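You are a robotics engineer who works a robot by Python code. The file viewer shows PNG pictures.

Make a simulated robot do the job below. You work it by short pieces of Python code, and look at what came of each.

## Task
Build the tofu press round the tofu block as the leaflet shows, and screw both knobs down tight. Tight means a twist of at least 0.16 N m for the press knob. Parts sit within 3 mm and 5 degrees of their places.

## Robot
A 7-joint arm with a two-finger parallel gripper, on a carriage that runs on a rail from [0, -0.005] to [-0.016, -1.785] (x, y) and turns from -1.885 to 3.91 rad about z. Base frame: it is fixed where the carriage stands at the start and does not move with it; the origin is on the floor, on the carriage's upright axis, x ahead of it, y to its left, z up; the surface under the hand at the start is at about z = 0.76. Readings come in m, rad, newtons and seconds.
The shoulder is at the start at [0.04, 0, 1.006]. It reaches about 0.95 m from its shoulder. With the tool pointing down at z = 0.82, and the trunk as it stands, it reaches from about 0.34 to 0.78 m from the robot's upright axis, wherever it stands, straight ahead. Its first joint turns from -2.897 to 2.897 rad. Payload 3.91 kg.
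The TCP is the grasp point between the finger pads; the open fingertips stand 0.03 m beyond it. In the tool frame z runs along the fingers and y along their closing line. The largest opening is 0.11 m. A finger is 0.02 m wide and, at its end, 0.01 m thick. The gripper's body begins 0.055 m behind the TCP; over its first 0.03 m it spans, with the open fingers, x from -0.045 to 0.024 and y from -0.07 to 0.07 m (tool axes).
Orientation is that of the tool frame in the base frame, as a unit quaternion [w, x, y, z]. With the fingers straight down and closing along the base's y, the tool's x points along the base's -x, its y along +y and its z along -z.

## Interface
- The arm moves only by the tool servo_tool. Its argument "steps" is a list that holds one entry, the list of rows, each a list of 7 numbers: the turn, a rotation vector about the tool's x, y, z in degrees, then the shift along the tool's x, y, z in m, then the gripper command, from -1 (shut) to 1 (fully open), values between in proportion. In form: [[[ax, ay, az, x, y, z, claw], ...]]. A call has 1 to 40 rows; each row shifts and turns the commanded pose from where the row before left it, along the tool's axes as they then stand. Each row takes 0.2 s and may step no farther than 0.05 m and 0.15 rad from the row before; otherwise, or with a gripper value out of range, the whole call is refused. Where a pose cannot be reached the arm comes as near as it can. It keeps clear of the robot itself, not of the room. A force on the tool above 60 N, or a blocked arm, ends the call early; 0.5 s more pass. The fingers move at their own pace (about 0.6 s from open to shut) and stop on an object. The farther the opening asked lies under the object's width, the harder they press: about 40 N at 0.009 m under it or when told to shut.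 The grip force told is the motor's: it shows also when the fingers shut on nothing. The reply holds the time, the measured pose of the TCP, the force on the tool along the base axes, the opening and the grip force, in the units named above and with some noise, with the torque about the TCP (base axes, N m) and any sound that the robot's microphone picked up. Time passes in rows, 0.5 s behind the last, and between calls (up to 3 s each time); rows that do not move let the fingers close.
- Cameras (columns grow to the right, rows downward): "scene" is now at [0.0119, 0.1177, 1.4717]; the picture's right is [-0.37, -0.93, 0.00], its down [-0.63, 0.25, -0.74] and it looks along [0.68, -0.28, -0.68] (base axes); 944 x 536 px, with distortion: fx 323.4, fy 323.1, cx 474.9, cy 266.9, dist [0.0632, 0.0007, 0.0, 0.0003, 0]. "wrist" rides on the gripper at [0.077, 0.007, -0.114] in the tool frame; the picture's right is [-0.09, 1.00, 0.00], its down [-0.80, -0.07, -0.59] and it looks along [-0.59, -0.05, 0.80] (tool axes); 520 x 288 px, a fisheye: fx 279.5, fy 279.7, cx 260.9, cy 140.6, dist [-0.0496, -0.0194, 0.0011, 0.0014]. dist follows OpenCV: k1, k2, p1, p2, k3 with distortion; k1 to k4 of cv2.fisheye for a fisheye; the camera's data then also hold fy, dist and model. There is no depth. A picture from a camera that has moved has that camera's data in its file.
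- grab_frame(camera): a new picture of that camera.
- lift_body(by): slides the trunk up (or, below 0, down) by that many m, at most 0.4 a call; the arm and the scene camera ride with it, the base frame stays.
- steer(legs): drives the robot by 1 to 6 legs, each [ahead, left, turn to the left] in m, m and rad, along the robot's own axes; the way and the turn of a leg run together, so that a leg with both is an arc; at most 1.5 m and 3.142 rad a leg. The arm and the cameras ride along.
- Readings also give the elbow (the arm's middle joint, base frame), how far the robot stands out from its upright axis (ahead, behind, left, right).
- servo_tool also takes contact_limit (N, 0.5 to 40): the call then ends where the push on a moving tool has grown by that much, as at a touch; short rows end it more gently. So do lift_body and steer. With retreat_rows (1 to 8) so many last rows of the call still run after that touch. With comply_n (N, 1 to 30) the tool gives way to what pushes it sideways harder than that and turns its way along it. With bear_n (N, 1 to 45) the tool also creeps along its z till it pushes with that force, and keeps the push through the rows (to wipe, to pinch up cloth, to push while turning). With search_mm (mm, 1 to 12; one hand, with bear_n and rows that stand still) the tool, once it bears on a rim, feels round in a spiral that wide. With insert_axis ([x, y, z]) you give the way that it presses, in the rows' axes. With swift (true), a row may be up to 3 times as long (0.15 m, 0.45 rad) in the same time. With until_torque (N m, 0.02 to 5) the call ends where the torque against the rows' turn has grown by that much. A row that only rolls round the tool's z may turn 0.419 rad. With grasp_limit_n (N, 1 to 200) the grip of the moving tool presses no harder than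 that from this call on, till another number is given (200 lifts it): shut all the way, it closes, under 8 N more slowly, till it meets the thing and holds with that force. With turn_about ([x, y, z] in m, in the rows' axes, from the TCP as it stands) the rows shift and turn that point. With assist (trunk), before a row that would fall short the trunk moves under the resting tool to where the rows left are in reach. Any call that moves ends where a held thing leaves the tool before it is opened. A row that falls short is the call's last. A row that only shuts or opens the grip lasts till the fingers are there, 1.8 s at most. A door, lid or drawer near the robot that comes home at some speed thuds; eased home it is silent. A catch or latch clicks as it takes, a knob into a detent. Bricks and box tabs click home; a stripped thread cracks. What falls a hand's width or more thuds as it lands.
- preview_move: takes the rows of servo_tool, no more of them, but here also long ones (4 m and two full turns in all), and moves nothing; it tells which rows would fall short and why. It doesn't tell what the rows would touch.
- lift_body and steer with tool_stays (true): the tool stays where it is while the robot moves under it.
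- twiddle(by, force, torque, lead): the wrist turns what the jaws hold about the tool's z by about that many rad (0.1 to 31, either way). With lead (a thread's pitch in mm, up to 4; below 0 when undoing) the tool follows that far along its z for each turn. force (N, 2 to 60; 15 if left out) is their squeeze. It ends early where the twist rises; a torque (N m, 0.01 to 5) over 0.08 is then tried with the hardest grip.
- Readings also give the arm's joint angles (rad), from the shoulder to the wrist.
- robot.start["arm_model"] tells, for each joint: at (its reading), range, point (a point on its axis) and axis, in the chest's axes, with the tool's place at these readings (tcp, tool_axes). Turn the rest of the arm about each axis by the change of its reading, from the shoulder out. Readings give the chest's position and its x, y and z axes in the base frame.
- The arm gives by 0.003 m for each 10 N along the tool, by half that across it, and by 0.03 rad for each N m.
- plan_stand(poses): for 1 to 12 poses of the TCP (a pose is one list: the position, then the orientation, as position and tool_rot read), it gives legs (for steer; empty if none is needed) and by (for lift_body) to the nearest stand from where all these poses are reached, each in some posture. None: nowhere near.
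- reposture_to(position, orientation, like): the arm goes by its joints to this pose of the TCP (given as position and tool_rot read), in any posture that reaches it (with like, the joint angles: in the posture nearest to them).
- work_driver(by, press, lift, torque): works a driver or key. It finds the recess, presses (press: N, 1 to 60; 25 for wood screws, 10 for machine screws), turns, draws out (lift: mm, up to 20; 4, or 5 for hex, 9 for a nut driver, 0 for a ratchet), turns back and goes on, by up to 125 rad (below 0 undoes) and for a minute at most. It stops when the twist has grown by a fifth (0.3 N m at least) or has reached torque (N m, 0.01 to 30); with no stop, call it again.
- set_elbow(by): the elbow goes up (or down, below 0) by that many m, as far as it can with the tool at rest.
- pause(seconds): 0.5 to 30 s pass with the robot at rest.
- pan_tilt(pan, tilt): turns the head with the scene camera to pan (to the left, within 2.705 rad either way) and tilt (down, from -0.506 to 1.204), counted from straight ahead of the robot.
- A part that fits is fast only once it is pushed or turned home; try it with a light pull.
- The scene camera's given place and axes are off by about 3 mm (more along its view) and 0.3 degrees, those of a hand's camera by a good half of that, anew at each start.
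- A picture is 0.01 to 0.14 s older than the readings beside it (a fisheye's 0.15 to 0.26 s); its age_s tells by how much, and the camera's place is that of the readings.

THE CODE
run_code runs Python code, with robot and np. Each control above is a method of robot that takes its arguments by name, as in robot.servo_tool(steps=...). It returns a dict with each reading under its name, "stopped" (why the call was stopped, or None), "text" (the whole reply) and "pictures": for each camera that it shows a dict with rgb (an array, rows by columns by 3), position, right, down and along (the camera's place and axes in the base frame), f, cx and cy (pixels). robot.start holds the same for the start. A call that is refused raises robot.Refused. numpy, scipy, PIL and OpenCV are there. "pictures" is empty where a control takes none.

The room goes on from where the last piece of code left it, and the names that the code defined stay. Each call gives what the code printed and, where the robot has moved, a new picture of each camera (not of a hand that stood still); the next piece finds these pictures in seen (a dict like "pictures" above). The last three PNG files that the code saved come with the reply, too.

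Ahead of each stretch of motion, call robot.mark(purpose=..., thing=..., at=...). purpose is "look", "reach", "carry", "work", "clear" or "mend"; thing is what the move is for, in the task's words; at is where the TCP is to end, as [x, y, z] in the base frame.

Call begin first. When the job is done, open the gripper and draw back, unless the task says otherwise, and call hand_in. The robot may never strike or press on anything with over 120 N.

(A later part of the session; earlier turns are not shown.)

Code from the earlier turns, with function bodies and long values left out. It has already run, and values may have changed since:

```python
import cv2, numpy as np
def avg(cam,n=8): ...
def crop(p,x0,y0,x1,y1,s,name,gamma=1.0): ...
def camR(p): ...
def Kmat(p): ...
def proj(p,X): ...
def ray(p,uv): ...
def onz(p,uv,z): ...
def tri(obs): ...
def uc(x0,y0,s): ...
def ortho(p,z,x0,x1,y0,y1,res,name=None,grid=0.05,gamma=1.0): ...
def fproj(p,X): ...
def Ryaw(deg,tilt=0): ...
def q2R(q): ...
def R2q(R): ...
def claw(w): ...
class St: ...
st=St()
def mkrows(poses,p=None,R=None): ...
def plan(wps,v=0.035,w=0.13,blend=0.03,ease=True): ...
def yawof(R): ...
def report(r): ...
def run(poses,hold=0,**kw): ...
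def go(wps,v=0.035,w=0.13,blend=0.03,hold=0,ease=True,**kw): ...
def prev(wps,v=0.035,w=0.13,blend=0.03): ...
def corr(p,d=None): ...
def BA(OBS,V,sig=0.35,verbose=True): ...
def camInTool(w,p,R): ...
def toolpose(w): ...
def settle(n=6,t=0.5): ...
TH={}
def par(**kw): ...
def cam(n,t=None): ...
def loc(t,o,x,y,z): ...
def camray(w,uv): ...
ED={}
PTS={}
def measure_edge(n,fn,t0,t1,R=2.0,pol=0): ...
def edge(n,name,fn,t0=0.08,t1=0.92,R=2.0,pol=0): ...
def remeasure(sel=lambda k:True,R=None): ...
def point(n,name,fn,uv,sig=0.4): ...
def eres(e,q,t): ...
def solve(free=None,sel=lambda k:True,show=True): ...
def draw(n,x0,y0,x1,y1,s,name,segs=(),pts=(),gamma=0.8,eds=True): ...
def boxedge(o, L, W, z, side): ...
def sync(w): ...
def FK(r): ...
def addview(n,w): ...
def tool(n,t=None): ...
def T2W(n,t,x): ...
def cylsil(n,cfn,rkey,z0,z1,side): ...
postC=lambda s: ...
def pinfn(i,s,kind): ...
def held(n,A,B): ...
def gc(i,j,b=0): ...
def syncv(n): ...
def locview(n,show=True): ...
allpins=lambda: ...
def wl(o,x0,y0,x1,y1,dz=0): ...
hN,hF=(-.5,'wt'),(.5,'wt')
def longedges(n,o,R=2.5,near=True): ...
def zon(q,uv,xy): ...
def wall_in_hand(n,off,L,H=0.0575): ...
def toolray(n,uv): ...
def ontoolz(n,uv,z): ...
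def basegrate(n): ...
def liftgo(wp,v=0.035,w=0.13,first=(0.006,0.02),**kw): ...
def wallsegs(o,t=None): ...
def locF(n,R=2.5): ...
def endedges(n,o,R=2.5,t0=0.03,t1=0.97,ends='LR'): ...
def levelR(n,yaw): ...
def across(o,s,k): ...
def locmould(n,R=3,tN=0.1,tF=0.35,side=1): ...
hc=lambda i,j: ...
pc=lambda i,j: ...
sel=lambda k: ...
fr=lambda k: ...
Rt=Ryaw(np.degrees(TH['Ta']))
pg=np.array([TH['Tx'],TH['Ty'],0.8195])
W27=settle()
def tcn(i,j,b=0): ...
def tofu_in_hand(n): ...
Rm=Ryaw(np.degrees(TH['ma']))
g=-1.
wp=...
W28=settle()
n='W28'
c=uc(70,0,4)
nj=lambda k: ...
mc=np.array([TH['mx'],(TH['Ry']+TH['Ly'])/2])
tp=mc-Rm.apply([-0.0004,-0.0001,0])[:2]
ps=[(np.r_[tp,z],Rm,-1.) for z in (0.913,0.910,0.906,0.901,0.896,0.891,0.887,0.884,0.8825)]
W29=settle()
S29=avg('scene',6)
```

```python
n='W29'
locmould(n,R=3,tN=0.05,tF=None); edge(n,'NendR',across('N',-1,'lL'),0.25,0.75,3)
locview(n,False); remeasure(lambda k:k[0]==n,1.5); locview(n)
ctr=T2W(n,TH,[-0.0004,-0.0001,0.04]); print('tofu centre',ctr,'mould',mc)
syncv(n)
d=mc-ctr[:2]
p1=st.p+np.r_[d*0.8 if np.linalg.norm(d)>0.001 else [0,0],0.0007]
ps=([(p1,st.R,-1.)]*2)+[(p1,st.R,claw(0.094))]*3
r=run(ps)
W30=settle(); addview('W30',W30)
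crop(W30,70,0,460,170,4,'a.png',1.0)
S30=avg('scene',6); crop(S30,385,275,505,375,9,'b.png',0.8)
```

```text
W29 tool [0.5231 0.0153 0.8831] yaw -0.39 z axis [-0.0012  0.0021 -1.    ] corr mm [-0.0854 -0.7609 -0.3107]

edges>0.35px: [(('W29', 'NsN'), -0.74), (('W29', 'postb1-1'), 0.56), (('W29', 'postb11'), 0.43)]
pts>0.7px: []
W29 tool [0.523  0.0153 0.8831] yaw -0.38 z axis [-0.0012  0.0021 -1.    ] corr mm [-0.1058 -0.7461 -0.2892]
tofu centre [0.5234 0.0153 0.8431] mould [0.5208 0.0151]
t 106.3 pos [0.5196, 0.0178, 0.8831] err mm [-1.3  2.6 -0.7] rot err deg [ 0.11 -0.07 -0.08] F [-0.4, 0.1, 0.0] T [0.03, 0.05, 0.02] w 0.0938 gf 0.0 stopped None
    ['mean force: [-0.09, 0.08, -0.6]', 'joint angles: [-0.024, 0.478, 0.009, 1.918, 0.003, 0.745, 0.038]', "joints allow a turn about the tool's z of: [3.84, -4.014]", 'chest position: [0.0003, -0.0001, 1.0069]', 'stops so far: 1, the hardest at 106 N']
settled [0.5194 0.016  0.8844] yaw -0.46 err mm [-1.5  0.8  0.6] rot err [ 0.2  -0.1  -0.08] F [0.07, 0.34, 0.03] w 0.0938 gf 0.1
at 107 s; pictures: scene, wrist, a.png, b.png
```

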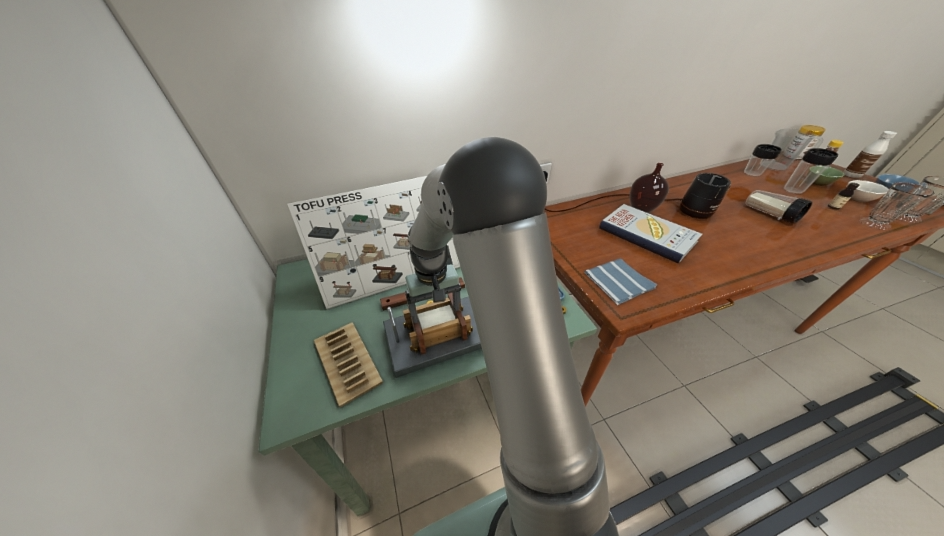

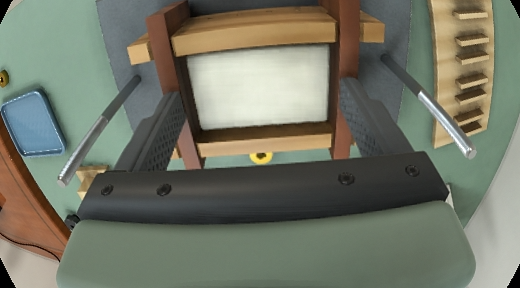

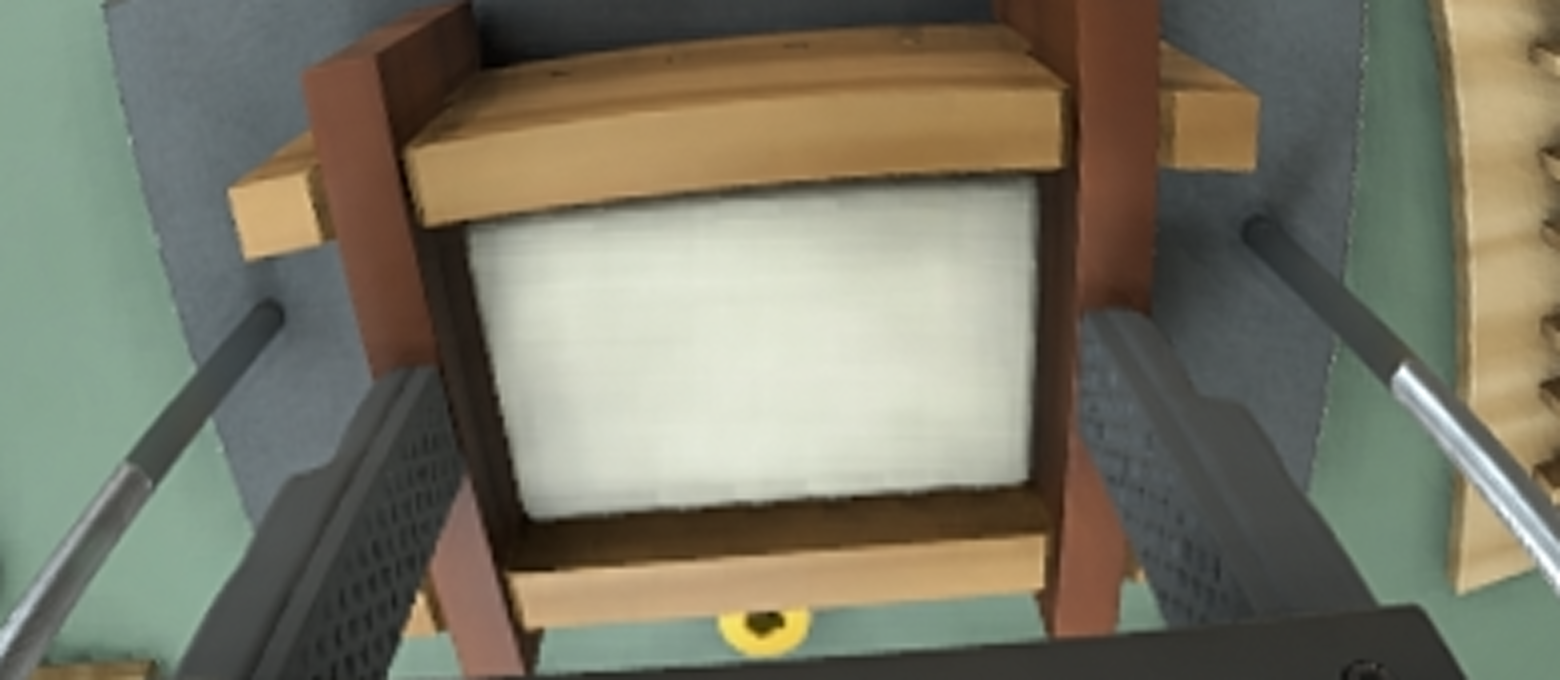

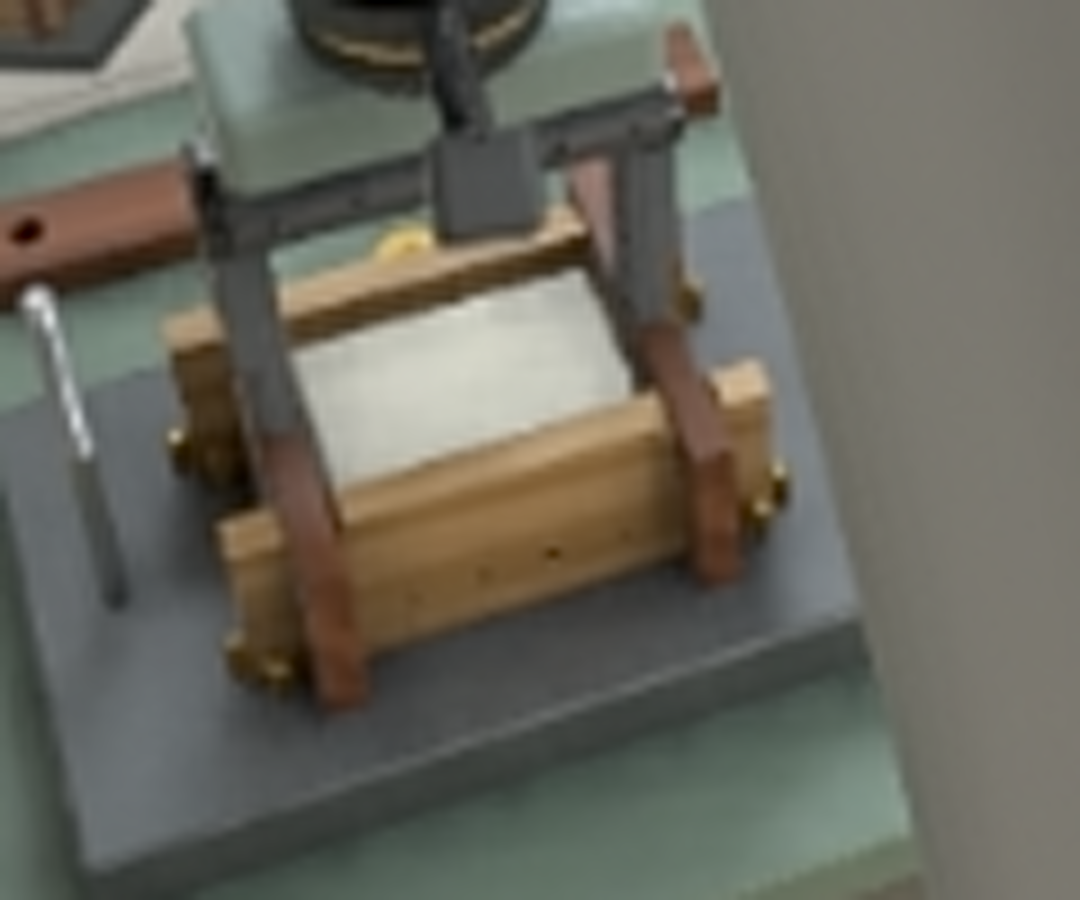

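```python
n='W30'
locmould(n,R=3,tN=0.05,tF=0.05); edge(n,'NendR',across('N',-1,'lL'),0.25,0.75,3); ED.pop((n,'Fend'))
locview(n,False); remeasure(lambda k:k[0]==n,1.5); locview(n)
par(Qx=0.5208,Qy=0.015,Qa=(-0.008,0.05),Qz=(0.837,0.002))
for s_ in 'FLR': edge(n,'Q'+s_,boxedge('Q','TL','TW','Qz',s_),0.15,0.9,R=4)
for o in 'LR':
    edge(n,o+'in',wl(o,hN if o=='L' else hF,(-.5,'eL'),hN if o=='L' else hF,(.5,'eL')),0.6,0.74,2.5);edge(n,o+'out',wl(o,hF if o=='L' else hN,(-.5,'eL'),hF if o=='L' else hN,(.5,'eL')),0.6,0.74,2.5)
solve(lambda k:k[0]=='Q' or k in('Ly','Ry'),lambda k:k[0]==n)
draw(n,70,0,460,170,4,'a.png')
# follower again, with the close views
for k in [k for k in ED if k[1][0]=='P']: ED.pop(k)
for k in [k for k in PTS if 'plateNR' in k[1] or k[1]=='U3']: PTS.pop(k)
c=uc(130,0,4)
for v,l in (('W26',[(pc(-1,-1),c(912,110)),(pc(-1,1),c(1205,17)),(pc(1,-1),c(1068,529)),(hc(-1,-1),c(1098,197)),(hc(-1,1),c(1249,143)),(hc(1,1),c(1282,515)),(hc(1,-1),c(1153,572))]),('W27',[(pc(-1,-1),c(855,70)),(pc(1,-1),c(1019,455)),(hc(-1,-1),c(1016,139)),(hc(-1,1),c(1157,93)),(hc(1,1),c(1211,435)),(hc(1,-1),c(1091,482))])):
    for k,(fn,uv) in enumerate(l): point(v,'U%d'%k,fn,uv,0.6)
c=uc(60,0,10)
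for k,(fn,uv) in enumerate([(pc(1,-1),c(215,135)),(pc(1,1),c(312,495)),(pc(-1,1),c(828,310))]): point('W1','P%d'%k,fn,uv,0.5)
solve(lambda k:k[0] in 'UP' or k.split('_')[0] in('W25','W26','W27','W3','W4','W5') and '_' in k,lambda k:k[1][0] in 'TUP')
syncv(n)
robot.mark(purpose='reach',thing='follower',at=[TH['Ux'],TH['Uy'],0.813])
Ru=Ryaw(np.degrees(TH['Ua'])); pu=np.array([TH['Ux'],TH['Uy'],0.858]); g=claw(0.05)
wp=[(np.r_[st.p[:2],0.93],Rm,st.g),([0.56,-0.02,0.972],Rm,claw(0.07)),([0.655,-0.18,0.965],Ru,g),(pu+[0,0,0.05],Ru,g),(pu,Ru,g)]
prev(wp); r=go(wp,v=0.035,grasp_limit_n=200)
W31=settle(); addview('W31',W31)
ub=lambda:[boxedge('U','UL','UW','Uz',s_)(TH) for s_ in 'FNLR']+[boxedge('U','PL','PW','Pz',s_)(TH) for s_ in 'FNLR']
draw('W31',110,0,410,170,5,'b.png',segs=ub(),gamma=1.0)
```

```text
W30 tool [0.5209 0.0153 0.8836] yaw -0.35 z axis [ 0.0003  0.0051 -1.    ] corr mm [ 1.5148 -0.7079 -0.7904]

edges>0.35px: [(('W30', 'NsN'), -0.64), (('W30', 'postb1-1'), 0.52), (('W30', 'postb11'), 0.41)]
pts>0.7px: []
W30 tool [0.5209 0.0153 0.8836] yaw -0.35 z axis [ 0.0002  0.0051 -1.    ] corr mm [ 1.5301 -0.7086 -0.7555]
Ry -37.7±0.1; Ly 68.1±0.1; Qx 521.1±0.3; Qy 15.4±0.1; Qa -14.0±6.1; Qz 839.7±0.4
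edges>0.35px: [(('W30', 'NsN'), -0.64), (('W30', 'postb1-1'), 0.52), (('W30', 'postb11'), 0.41)]
pts>0.7px: []
Ux 681.8±0.3; Uy -220.5±0.1; Ua 6.6±2.8; UL 70.7±0.3; UW 28.8±0.2; Uz 800.9±0.4; PL 89.8±0.6; PW 58.2±0.6; Pz 770.3±0.8
edges>0.35px: [(('W25', 'UhL'), -0.65)]
pts>0.7px: [(('W0', 'Ulid topFL'), [-0.6, -0.8]), (('W1', 'Ulid topNR'), [-1.1, -0.3]), (('W1', 'Ulid topNL'), [0.2, -0.8]), (('W26', 'U2'), [-9.2, 2.9]), (('W26', 'U6'), [0.8, 0.3]), (('W27', 'U0'), [1.6, 0.5]), (('W27', 'U1'), [-8.8, 1.9]), (('W27', 'U4'), [0.3, -0.9]), (('W1', 'P1'), [1.0, -0.3])]
every row is in reach
t 110.1 pos [0.6782, -0.2194, 0.8561] err mm [-3.6  1.1 -1.9] rot err deg [ 0.23  0.23 -0.03] F [1.1, 0.3, -0.5] T [0.0, -0.02, -0.02] w 0.05 gf 0.1 stopped None
    ['joint angles: [0.318, 0.983, -0.03, 1.045, 0.031, 1.121, -0.354]', "joints allow a turn about the tool's z of: [3.665, -2.967]", 'chest position: [0.0003, -0.0001, 1.0069]', 'stops so far: 1, the hardest at 106 N']
settled [ 0.6794 -0.2197  0.8582] yaw 0.51 err mm [-2.4  0.9  0.2] rot err [0.28 0.23 0.13] F [0.13, -0.14, -0.04] w 0.05 gf 0.1
at 111 s; pictures: scene, wrist, a.png, b.png
```

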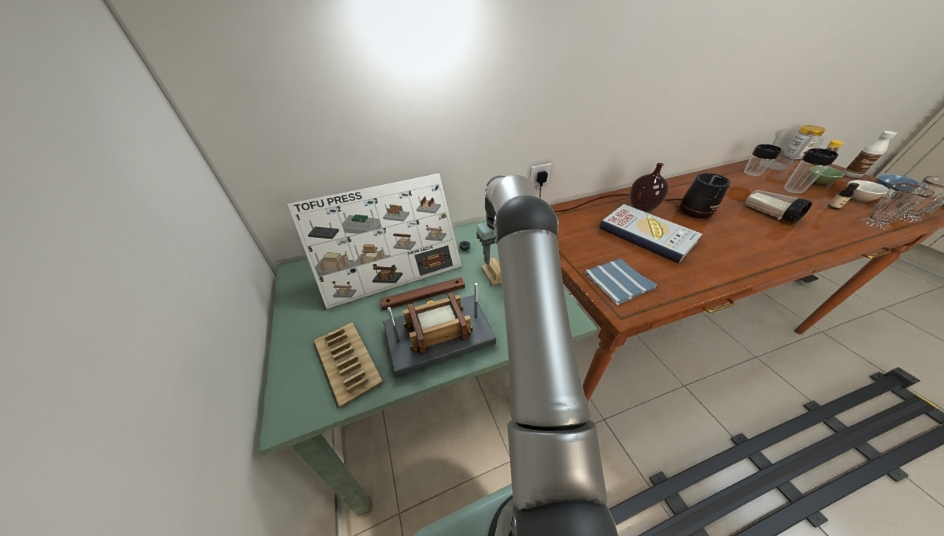

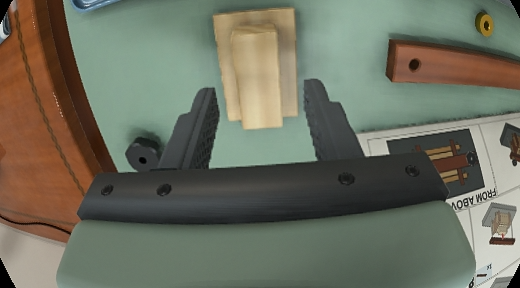

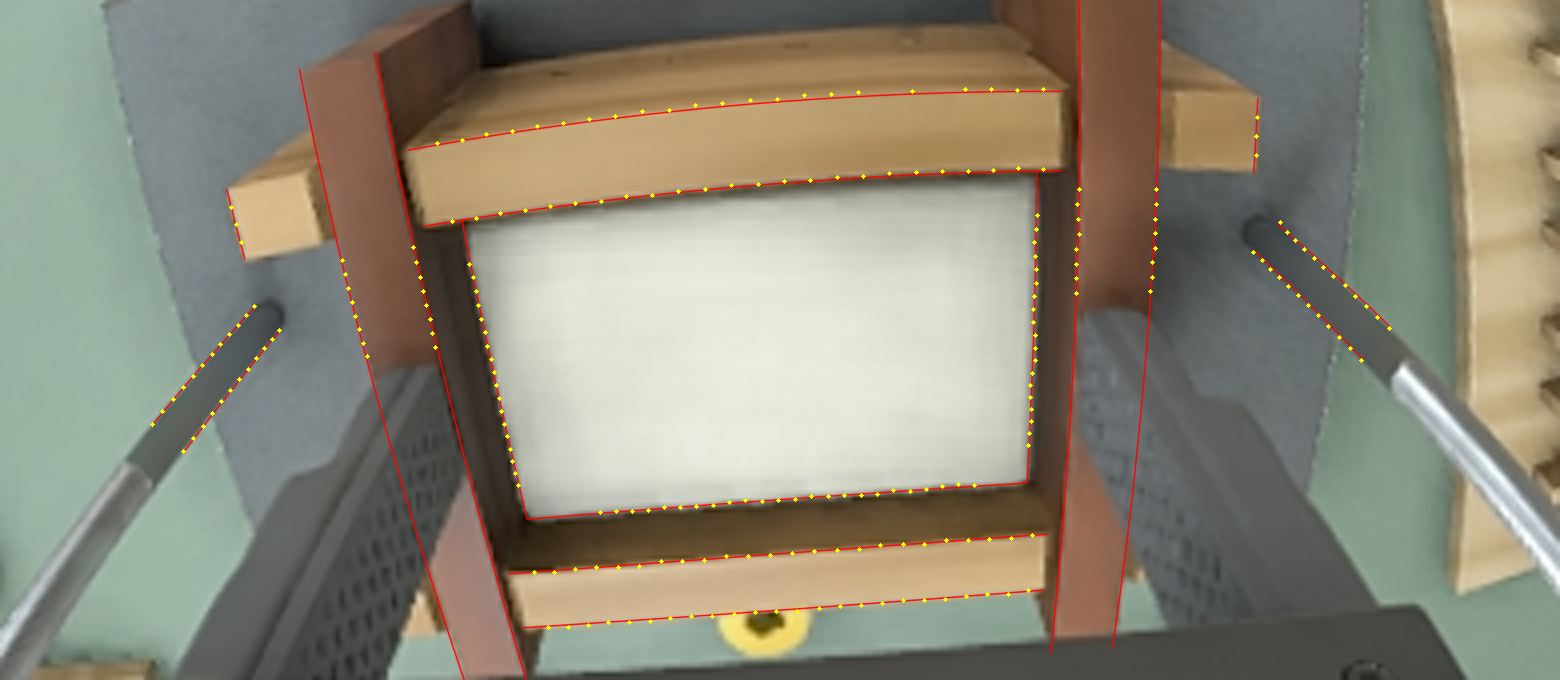

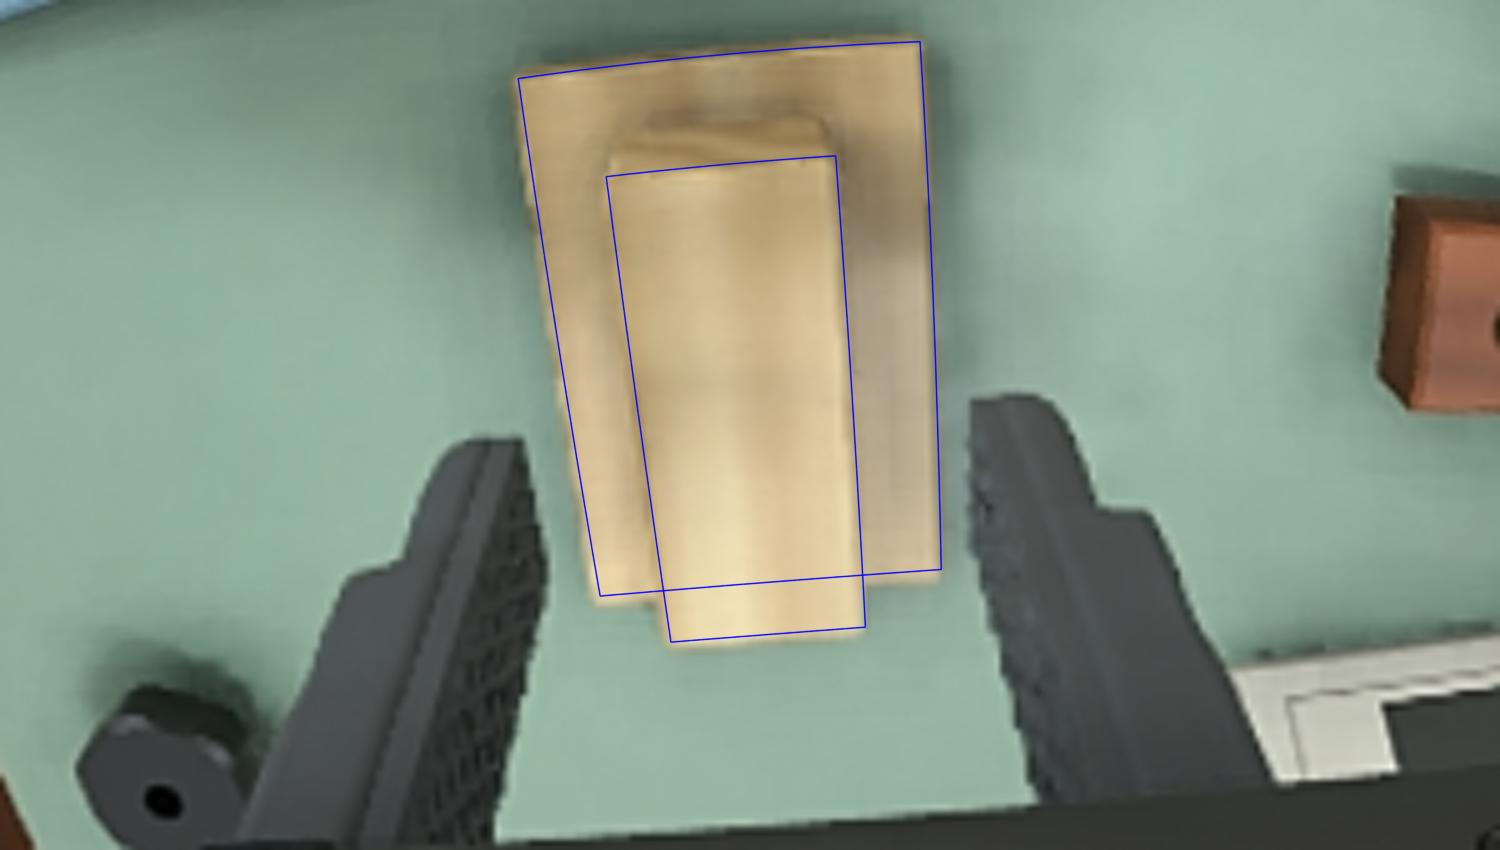

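```python
n='W31'
for k in [('W26','U2'),('W27','U1')]: PTS.pop(k)
for s_ in 'FNLR': edge(n,'Uh'+s_,boxedge('U','UL','UW','Uz',s_),0.1,0.9,R=2)
for s_ in 'LR': edge(n,'Pp'+s_,boxedge('U','PL','PW','Pz',s_),0.05,0.95,R=2)
edge(n,'PpF1',boxedge('U','PL','PW','Pz','F'),0.03,0.14,R=2.5);edge(n,'PpF2',boxedge('U','PL','PW','Pz','F'),0.82,0.97,R=2.5)
edge(n,'PpN',boxedge('U','PL','PW','tz','N'),0.1,0.9,R=2)
c=uc(110,0,5); point(n,'kr',lambda t:np.array([t['krx'],t['kry'],t['krz']]),c(162,802),0.4)
fr=lambda k:k[0] in 'UP' or k.split('_')[0] in('W25','W26','W27','W31') and '_' in k or k[:2]=='kr'
sel=lambda k:k[1][0] in 'TUP' or k[1] in('kr','knobR')
solve(fr,sel,False); remeasure(lambda k:k[0]==n,1.3); solve(fr,sel)
draw(n,110,0,410,170,5,'a.png'); print(tool(n)[0])
syncv(n)
Ru=Ryaw(np.degrees(TH['Ua'])); pg=np.array([TH['Ux'],TH['Uy'],0.815])
r=go([(pg+[0,0,0.022],Ru,st.g),(pg,Ru,claw(0.042))],v=0.012,contact_limit=6)
if not r['stopped']:
    r=run([(pg,Ru,-1.0)],grasp_limit_n=200)
    W32=settle(); addview('W32',W32)
    draw('W32',110,0,410,170,5,'b.png',segs=ub(),gamma=1.0); crop(W32,360,0,520,170,6,'c.png',0.8)
```

```text
krx 756.7±1.2; kry -339.3±0.8; krz 780.8±1.4; Ux 682.0±0.3; Uy -220.5±0.1; Ua 3.3±2.2; UL 70.9±0.2; UW 28.7±0.1; Uz 800.7±0.4; PL 90.0±0.4; PW 58.3±0.3; Pz 771.1±0.6
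edges>0.35px: [(('W25', 'UhL'), -0.76), (('W31', 'UhN'), -0.62), (('W31', 'PpN'), 0.42)]
pts>0.7px: [(('W0', 'Ulid topFL'), [-0.7, -0.7]), (('W1', 'Ulid topNR'), [-1.0, -0.2]), (('W1', 'Ulid topNL'), [0.2, -0.7]), (('W26', 'U3'), [-0.9, -0.6]), (('W27', 'U0'), [1.9, 0.7])]
[ 0.6787 -0.2188  0.8579]
t 113.0 pos [0.6826, -0.2227, 0.8141] err mm [ 0.6 -2.2 -0.9] rot err deg [-0.46 -0.   -0.31] F [0.4, 0.5, -0.5] T [-0.01, 0.01, 0.02] w 0.0417 gf 0.1 stopped None
    ['joint angles: [0.312, 1.047, -0.035, 1.038, 0.028, 1.054, -0.344]', "joints allow a turn about the tool's z of: [3.665, -2.967]", 'chest position: [0.0003, -0.0001, 1.0069]', 'stops so far: 1, the hardest at 106 N']
t 113.9 pos [0.6826, -0.2226, 0.8141] err mm [ 0.6 -2.1 -0.9] rot err deg [-0.57  0.11 -0.31] F [0.0, -0.6, -0.6] T [-0.02, -0.03, -0.03] w 0.0292 gf 39.8 stopped None
    ['mean force: [0.28, -0.1, 0.16]', 'joint angles: [0.312, 1.047, -0.037, 1.038, 0.026, 1.054, -0.342]', "joints allow a turn about the tool's z of: [3.665, -2.967]", 'chest position: [0.0003, -0.0001, 1.0068]', 'stops so far: 1, the hardest at 106 N']
settled [ 0.6831 -0.2233  0.8149] yaw -0.09 err mm [ 1.1 -2.8 -0.1] rot err [-0.46  0.01 -0.28] F [-0.29, 0.18, -0.14] w 0.0292 gf 39.8
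at 114 s; pictures: scene, wrist, a.png, b.png, c.png
```

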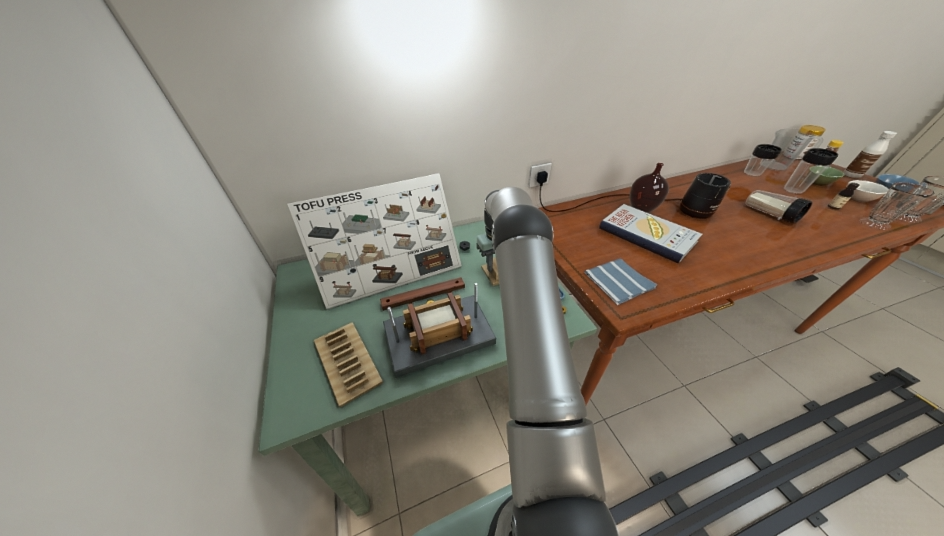

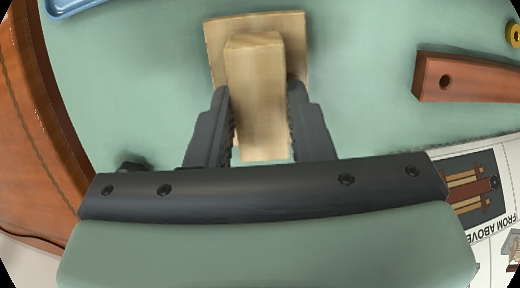

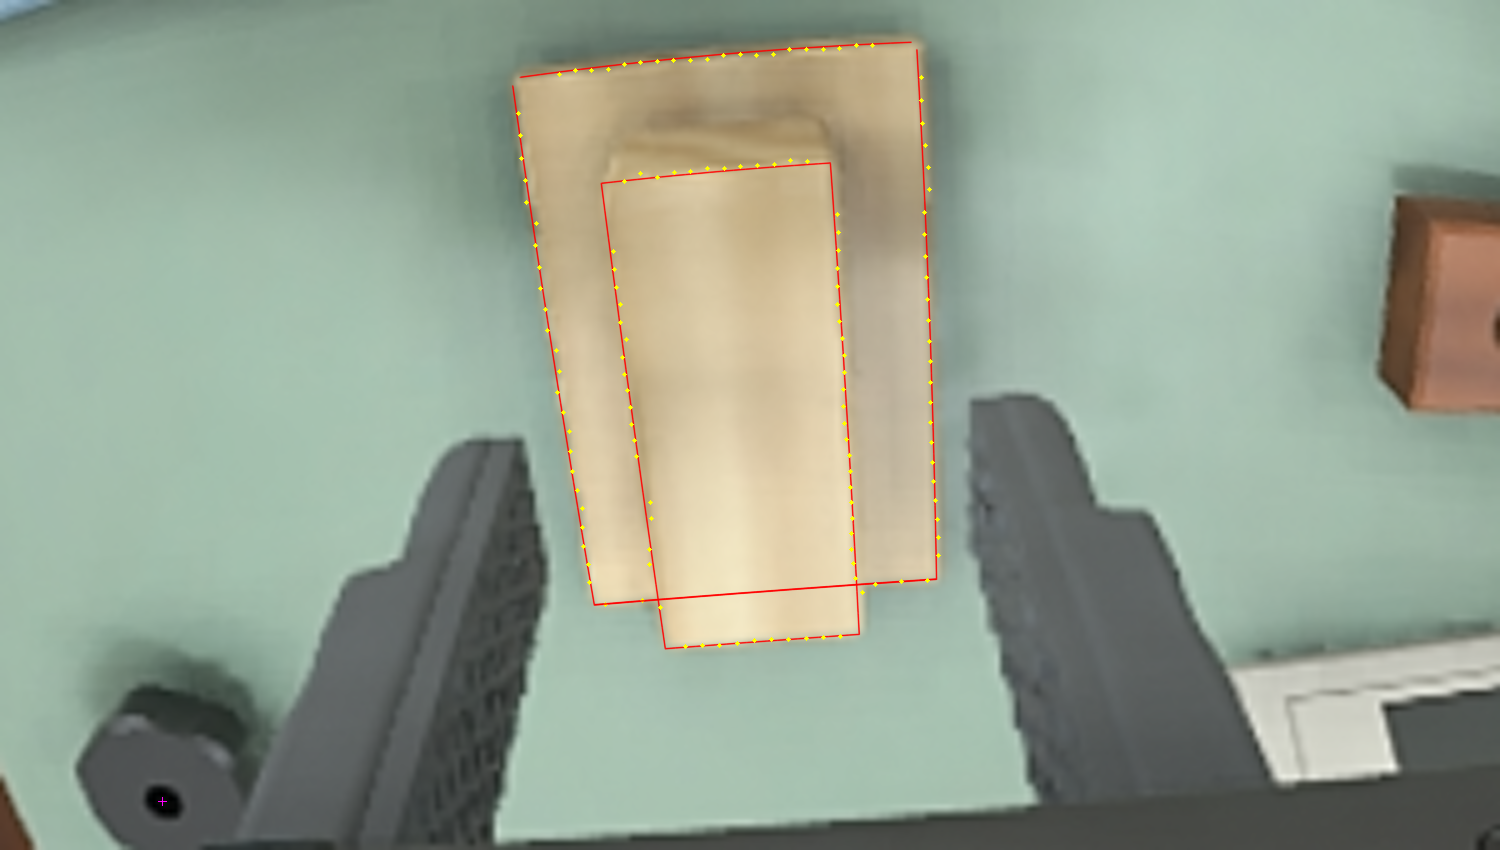

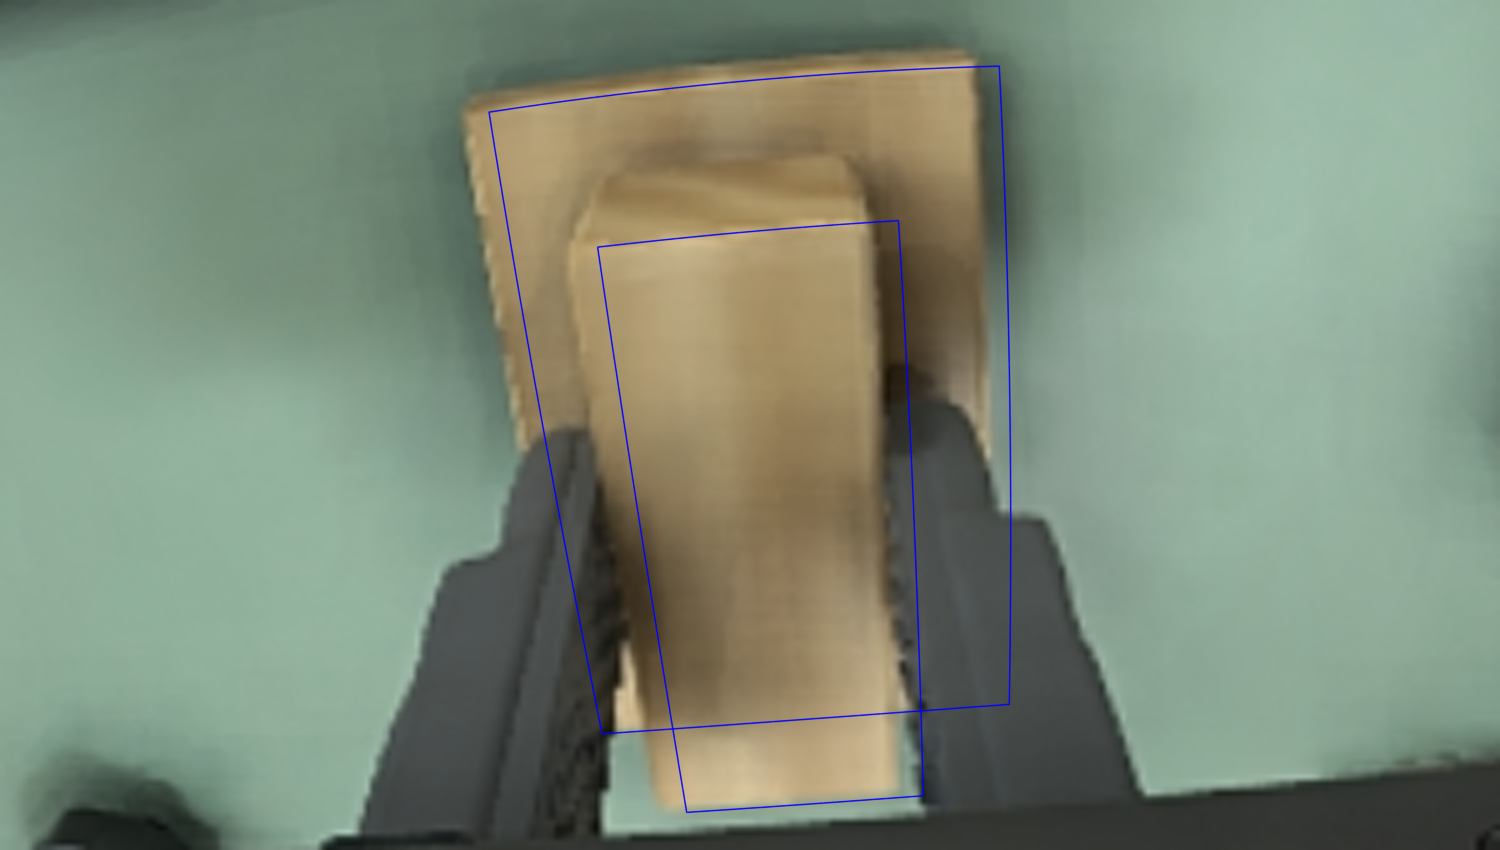

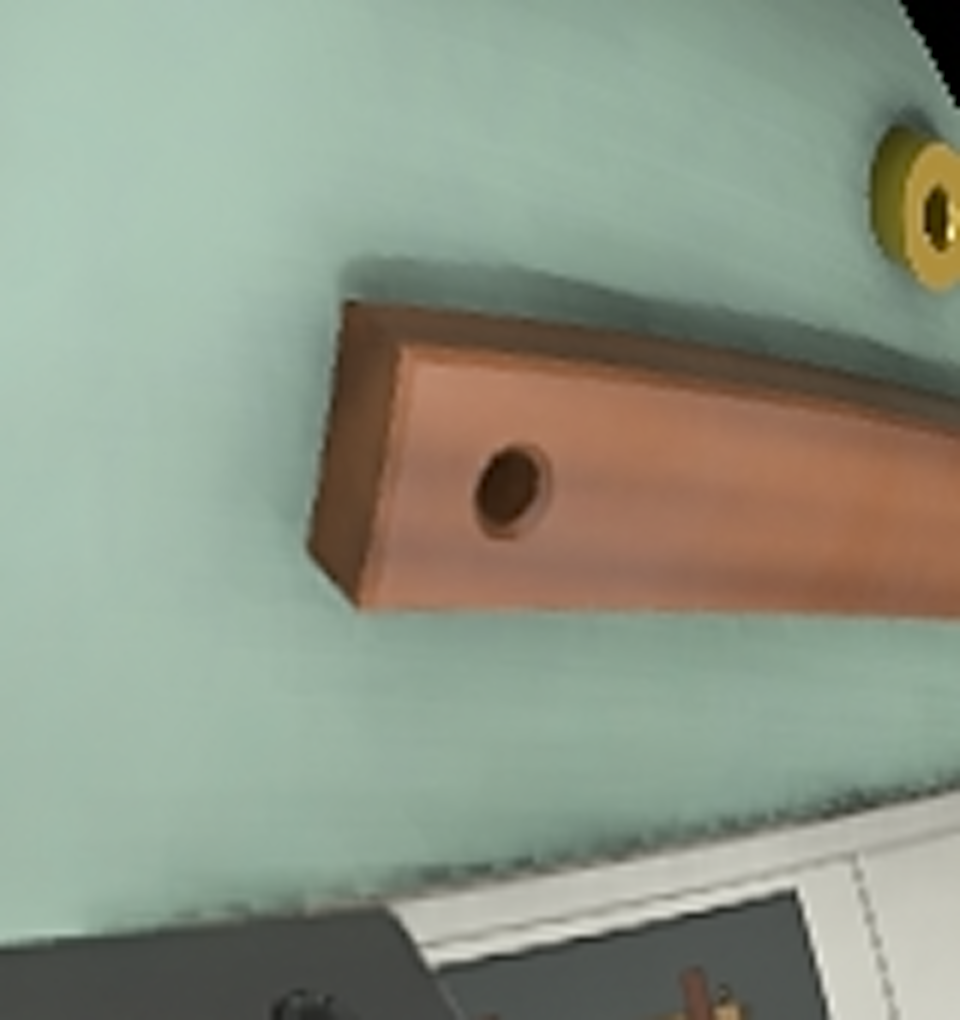

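```python
st.p=pg.copy(); st.R=Ru
mc=np.array([TH['mx'],(TH['Ry']+TH['Ly'])/2]); Rf=Ryaw(np.degrees(TH['ma'])-90)
tp=mc-Rf.apply([0.0013,0,0])[:2]
robot.mark(purpose='carry',thing='follower',at=[tp[0],tp[1],0.891])
g=-1.
wp=[([0.675,-0.212,0.92],Ryaw(-12),g),([0.63,-0.14,0.99],Ryaw(-40),g),([0.535,-0.005,0.99],Ryaw(-82),g),(np.r_[tp,0.96],Rf,g),(np.r_[tp,0.913],Rf,g)]
r=liftgo(wp)
W33=settle(); addview('W33',W33); n='W33'
par(kx=(0.0013,0.003),ky=(0.,0.0006),ka=(0.,0.008),kz=(0.0142,0.001))
def fcn(i,j,plate=0,bot=0): return lambda t:loc(t,'k',i*t['PL' if plate else 'UL']/2,j*t['PW' if plate else 'UW']/2,t['kz']+plate*(t['Uz']-t['Pz'])+bot*0.008)
fsegs=lambda n:[held(n,fcn(*A,pl),fcn(*B,pl))(TH) for pl in(0,1) for A,B in(((1,-1),(1,1)),((-1,-1),(-1,1)),((-1,1),(1,1)),((-1,-1),(1,-1)))]
draw(n,110,0,460,170,4,'a.png',segs=sum([wallsegs(o) for o in 'FNRL'],[])+fsegs(n),gamma=1.0)
```

```text
t 118.5 pos [0.5206, 0.0152, 0.9103] err mm [-0.1  1.3 -2.7] rot err deg [-0.16 -0.16 -0.27] F [-0.3, -0.2, -2.3] T [0.01, 0.01, -0.01] w 0.0292 gf 39.9 stopped None
    ['joint angles: [-0.297, 0.454, -0.325, 1.894, 0.187, 0.824, 1.459]', "joints allow a turn about the tool's z of: [2.269, -5.585]", 'chest position: [0.0002, -0.0001, 1.0069]', 'stops so far: 1, the hardest at 106 N']
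settled [0.5219 0.0152 0.9115] yaw -90.75 err mm [ 1.2  1.3 -1.5] rot err [-0.3  -0.02 -0.2 ] F [-0.42, -0.37, -0.69] w 0.0292 gf 39.8
at 119 s; pictures: scene, wrist, a.png
```

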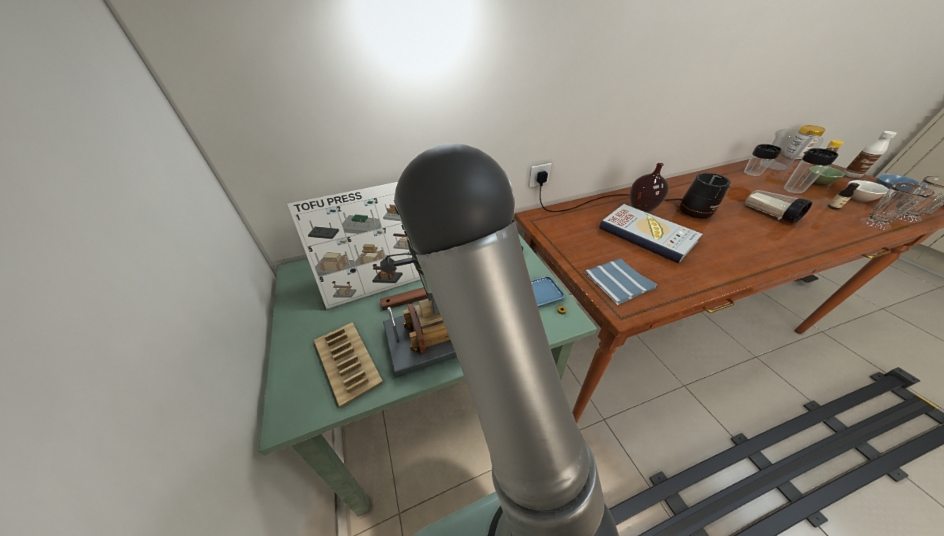

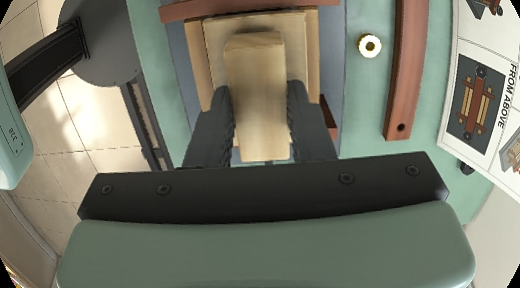

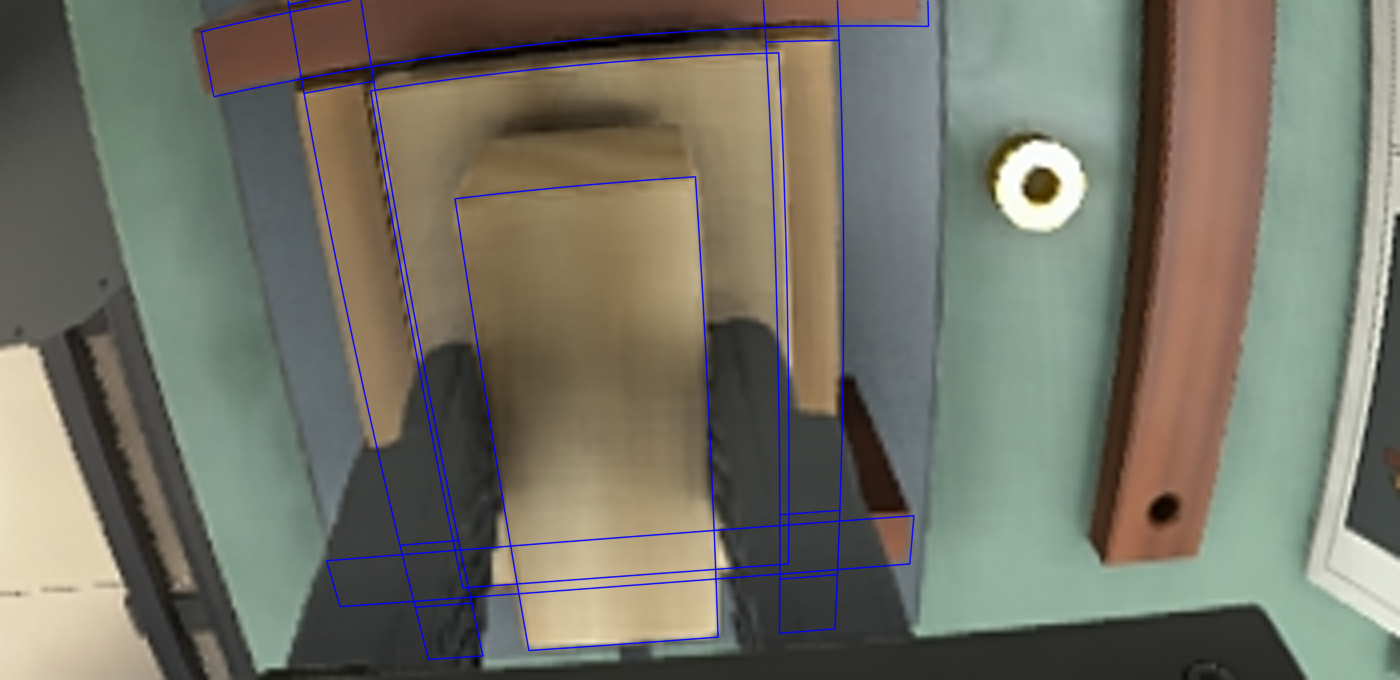

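```python
c=uc(110,0,4)
point(n,'wash2',lambda t:np.array([t['wbx'],t['wby'],t['wbz']]),c(1040,186),0.4)
point(n,'hr',lambda t:np.array([t['hrx'],t['hry'],t['hrz']]),c(1163,510),0.4)
edge(n,'Nout',wl('N',hN,(-1,'n1'),hN,(1,'n1')),0.35,0.95,2.5);edge(n,'Fout',wl('F',hF,(-1,'n1'),hF,(1,'n1')),0.35,0.95,2.5)
edge(n,'Lin1',wl('L',hN,(-.5,'eL'),hN,(.5,'eL')),0.87,0.98,2);edge(n,'Lin2',wl('L',hN,(-.5,'eL'),hN,(.5,'eL')),0.02,0.1,2)
edge(n,'Rout',wl('R',hN,(-.5,'eL'),hN,(.5,'eL')),0.01,0.06,2);edge(n,'Rin',wl('R',hF,(-.5,'eL'),hF,(.5,'eL')),0.01,0.08,2)
edge(n,'baseN',boxedge('b','bL','bW','bz','N'),0.25,0.6,2.5)
locview(n,False); remeasure(lambda k:k[0]==n,1.3); locview(n)
for nm,A,B in (('hx+',fcn(1,-1),fcn(1,1)),('hx-',fcn(-1,-1),fcn(-1,1)),('px+',fcn(1,-1,1,1),fcn(1,1,1,1))): edge(n,'k'+nm,held(n,A,B),R=1.8)
edge(n,'kpy-',held(n,fcn(1,-1,1),fcn(-1,-1,1)),0.03,0.45,1.5)
solve(lambda k:k in('kx','ky'),lambda k:k[0]==n and k[1][0]=='k')
draw(n,110,0,460,170,4,'a.png')
print('plate centre',T2W(n,TH,[TH['kx'],0,0.052]),mc)
syncv(n)
tp=mc-Rf.apply([TH['kx'],0,0])[:2]; print(tp)
ps=[(np.r_[tp,z],Rf,-1.) for z in (0.909,0.906,0.903,0.900,0.897,0.8945,0.8925,0.891,0.8895,0.888,0.8865)]
r=run(ps,contact_limit=3)
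W34=settle(); addview('W34',W34)
draw('W34',110,0,460,170,4,'b.png',segs=sum([wallsegs(o) for o in 'FNRL'],[]),gamma=1.0)
```

```text
W33 tool [0.5231 0.0146 0.9114] yaw -90.76 z axis [ 0.001  -0.0054 -1.    ] corr mm [ 1.221  -0.6052 -0.0827]

edges>0.35px: [(('W33', 'Rout'), 0.37), (('W33', 'Rin'), 0.75)]
pts>0.7px: [(('W33', 'wash2'), [-0.3, -1.0]), (('W33', 'hr'), [-0.1, -1.1])]
W33 tool [0.5232 0.0145 0.9113] yaw -90.76 z axis [ 0.001  -0.0054 -1.    ] corr mm [ 1.27   -0.6575 -0.1771]
kx 1.1±0.1; ky -0.1±0.1
edges>0.35px: [(('W33', 'khx-'), -0.44), (('W33', 'kpx+'), 1.21)]
pts>0.7px: []
plate centre [0.5233 0.0154 0.8593] [0.5208 0.0152]
[0.5207 0.0141]
t 120.8 pos [0.5204, 0.014, 0.8956] err mm [-0.3 -0.1  9.1] rot err deg [-0.08 -0.08 -0.27] F [-0.8, 0.2, 1.1] T [0.03, 0.04, 0.0] w 0.0292 gf 39.9 stopped stopped in row 7: the force on the tool changed by as much as was asked; the commanded pose now lies on the row's line, as far along as the tool got
    ['joint angles: [-0.288, 0.473, -0.319, 1.909, 0.199, 0.791, 1.445]', "joints allow a turn about the tool's z of: [2.269, -5.585]", 'chest position: [0.0003, -0.0001, 1.0068]', 'stops so far: 1, the hardest at 106 N', "stopped in row 7: the force on the tool changed by as much as was asked; the commanded pose now lies on the row's line, as far along as the tool got"]
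settled [0.5203 0.0126 0.8978] yaw -90.86 err mm [-0.1 -1.4  2.2] rot err [-0.08  0.07 -0.05] F [-0.24, -0.14, 0.03] w 0.0292 gf 40.1
at 121 s; pictures: scene, wrist, a.png, b.png
```

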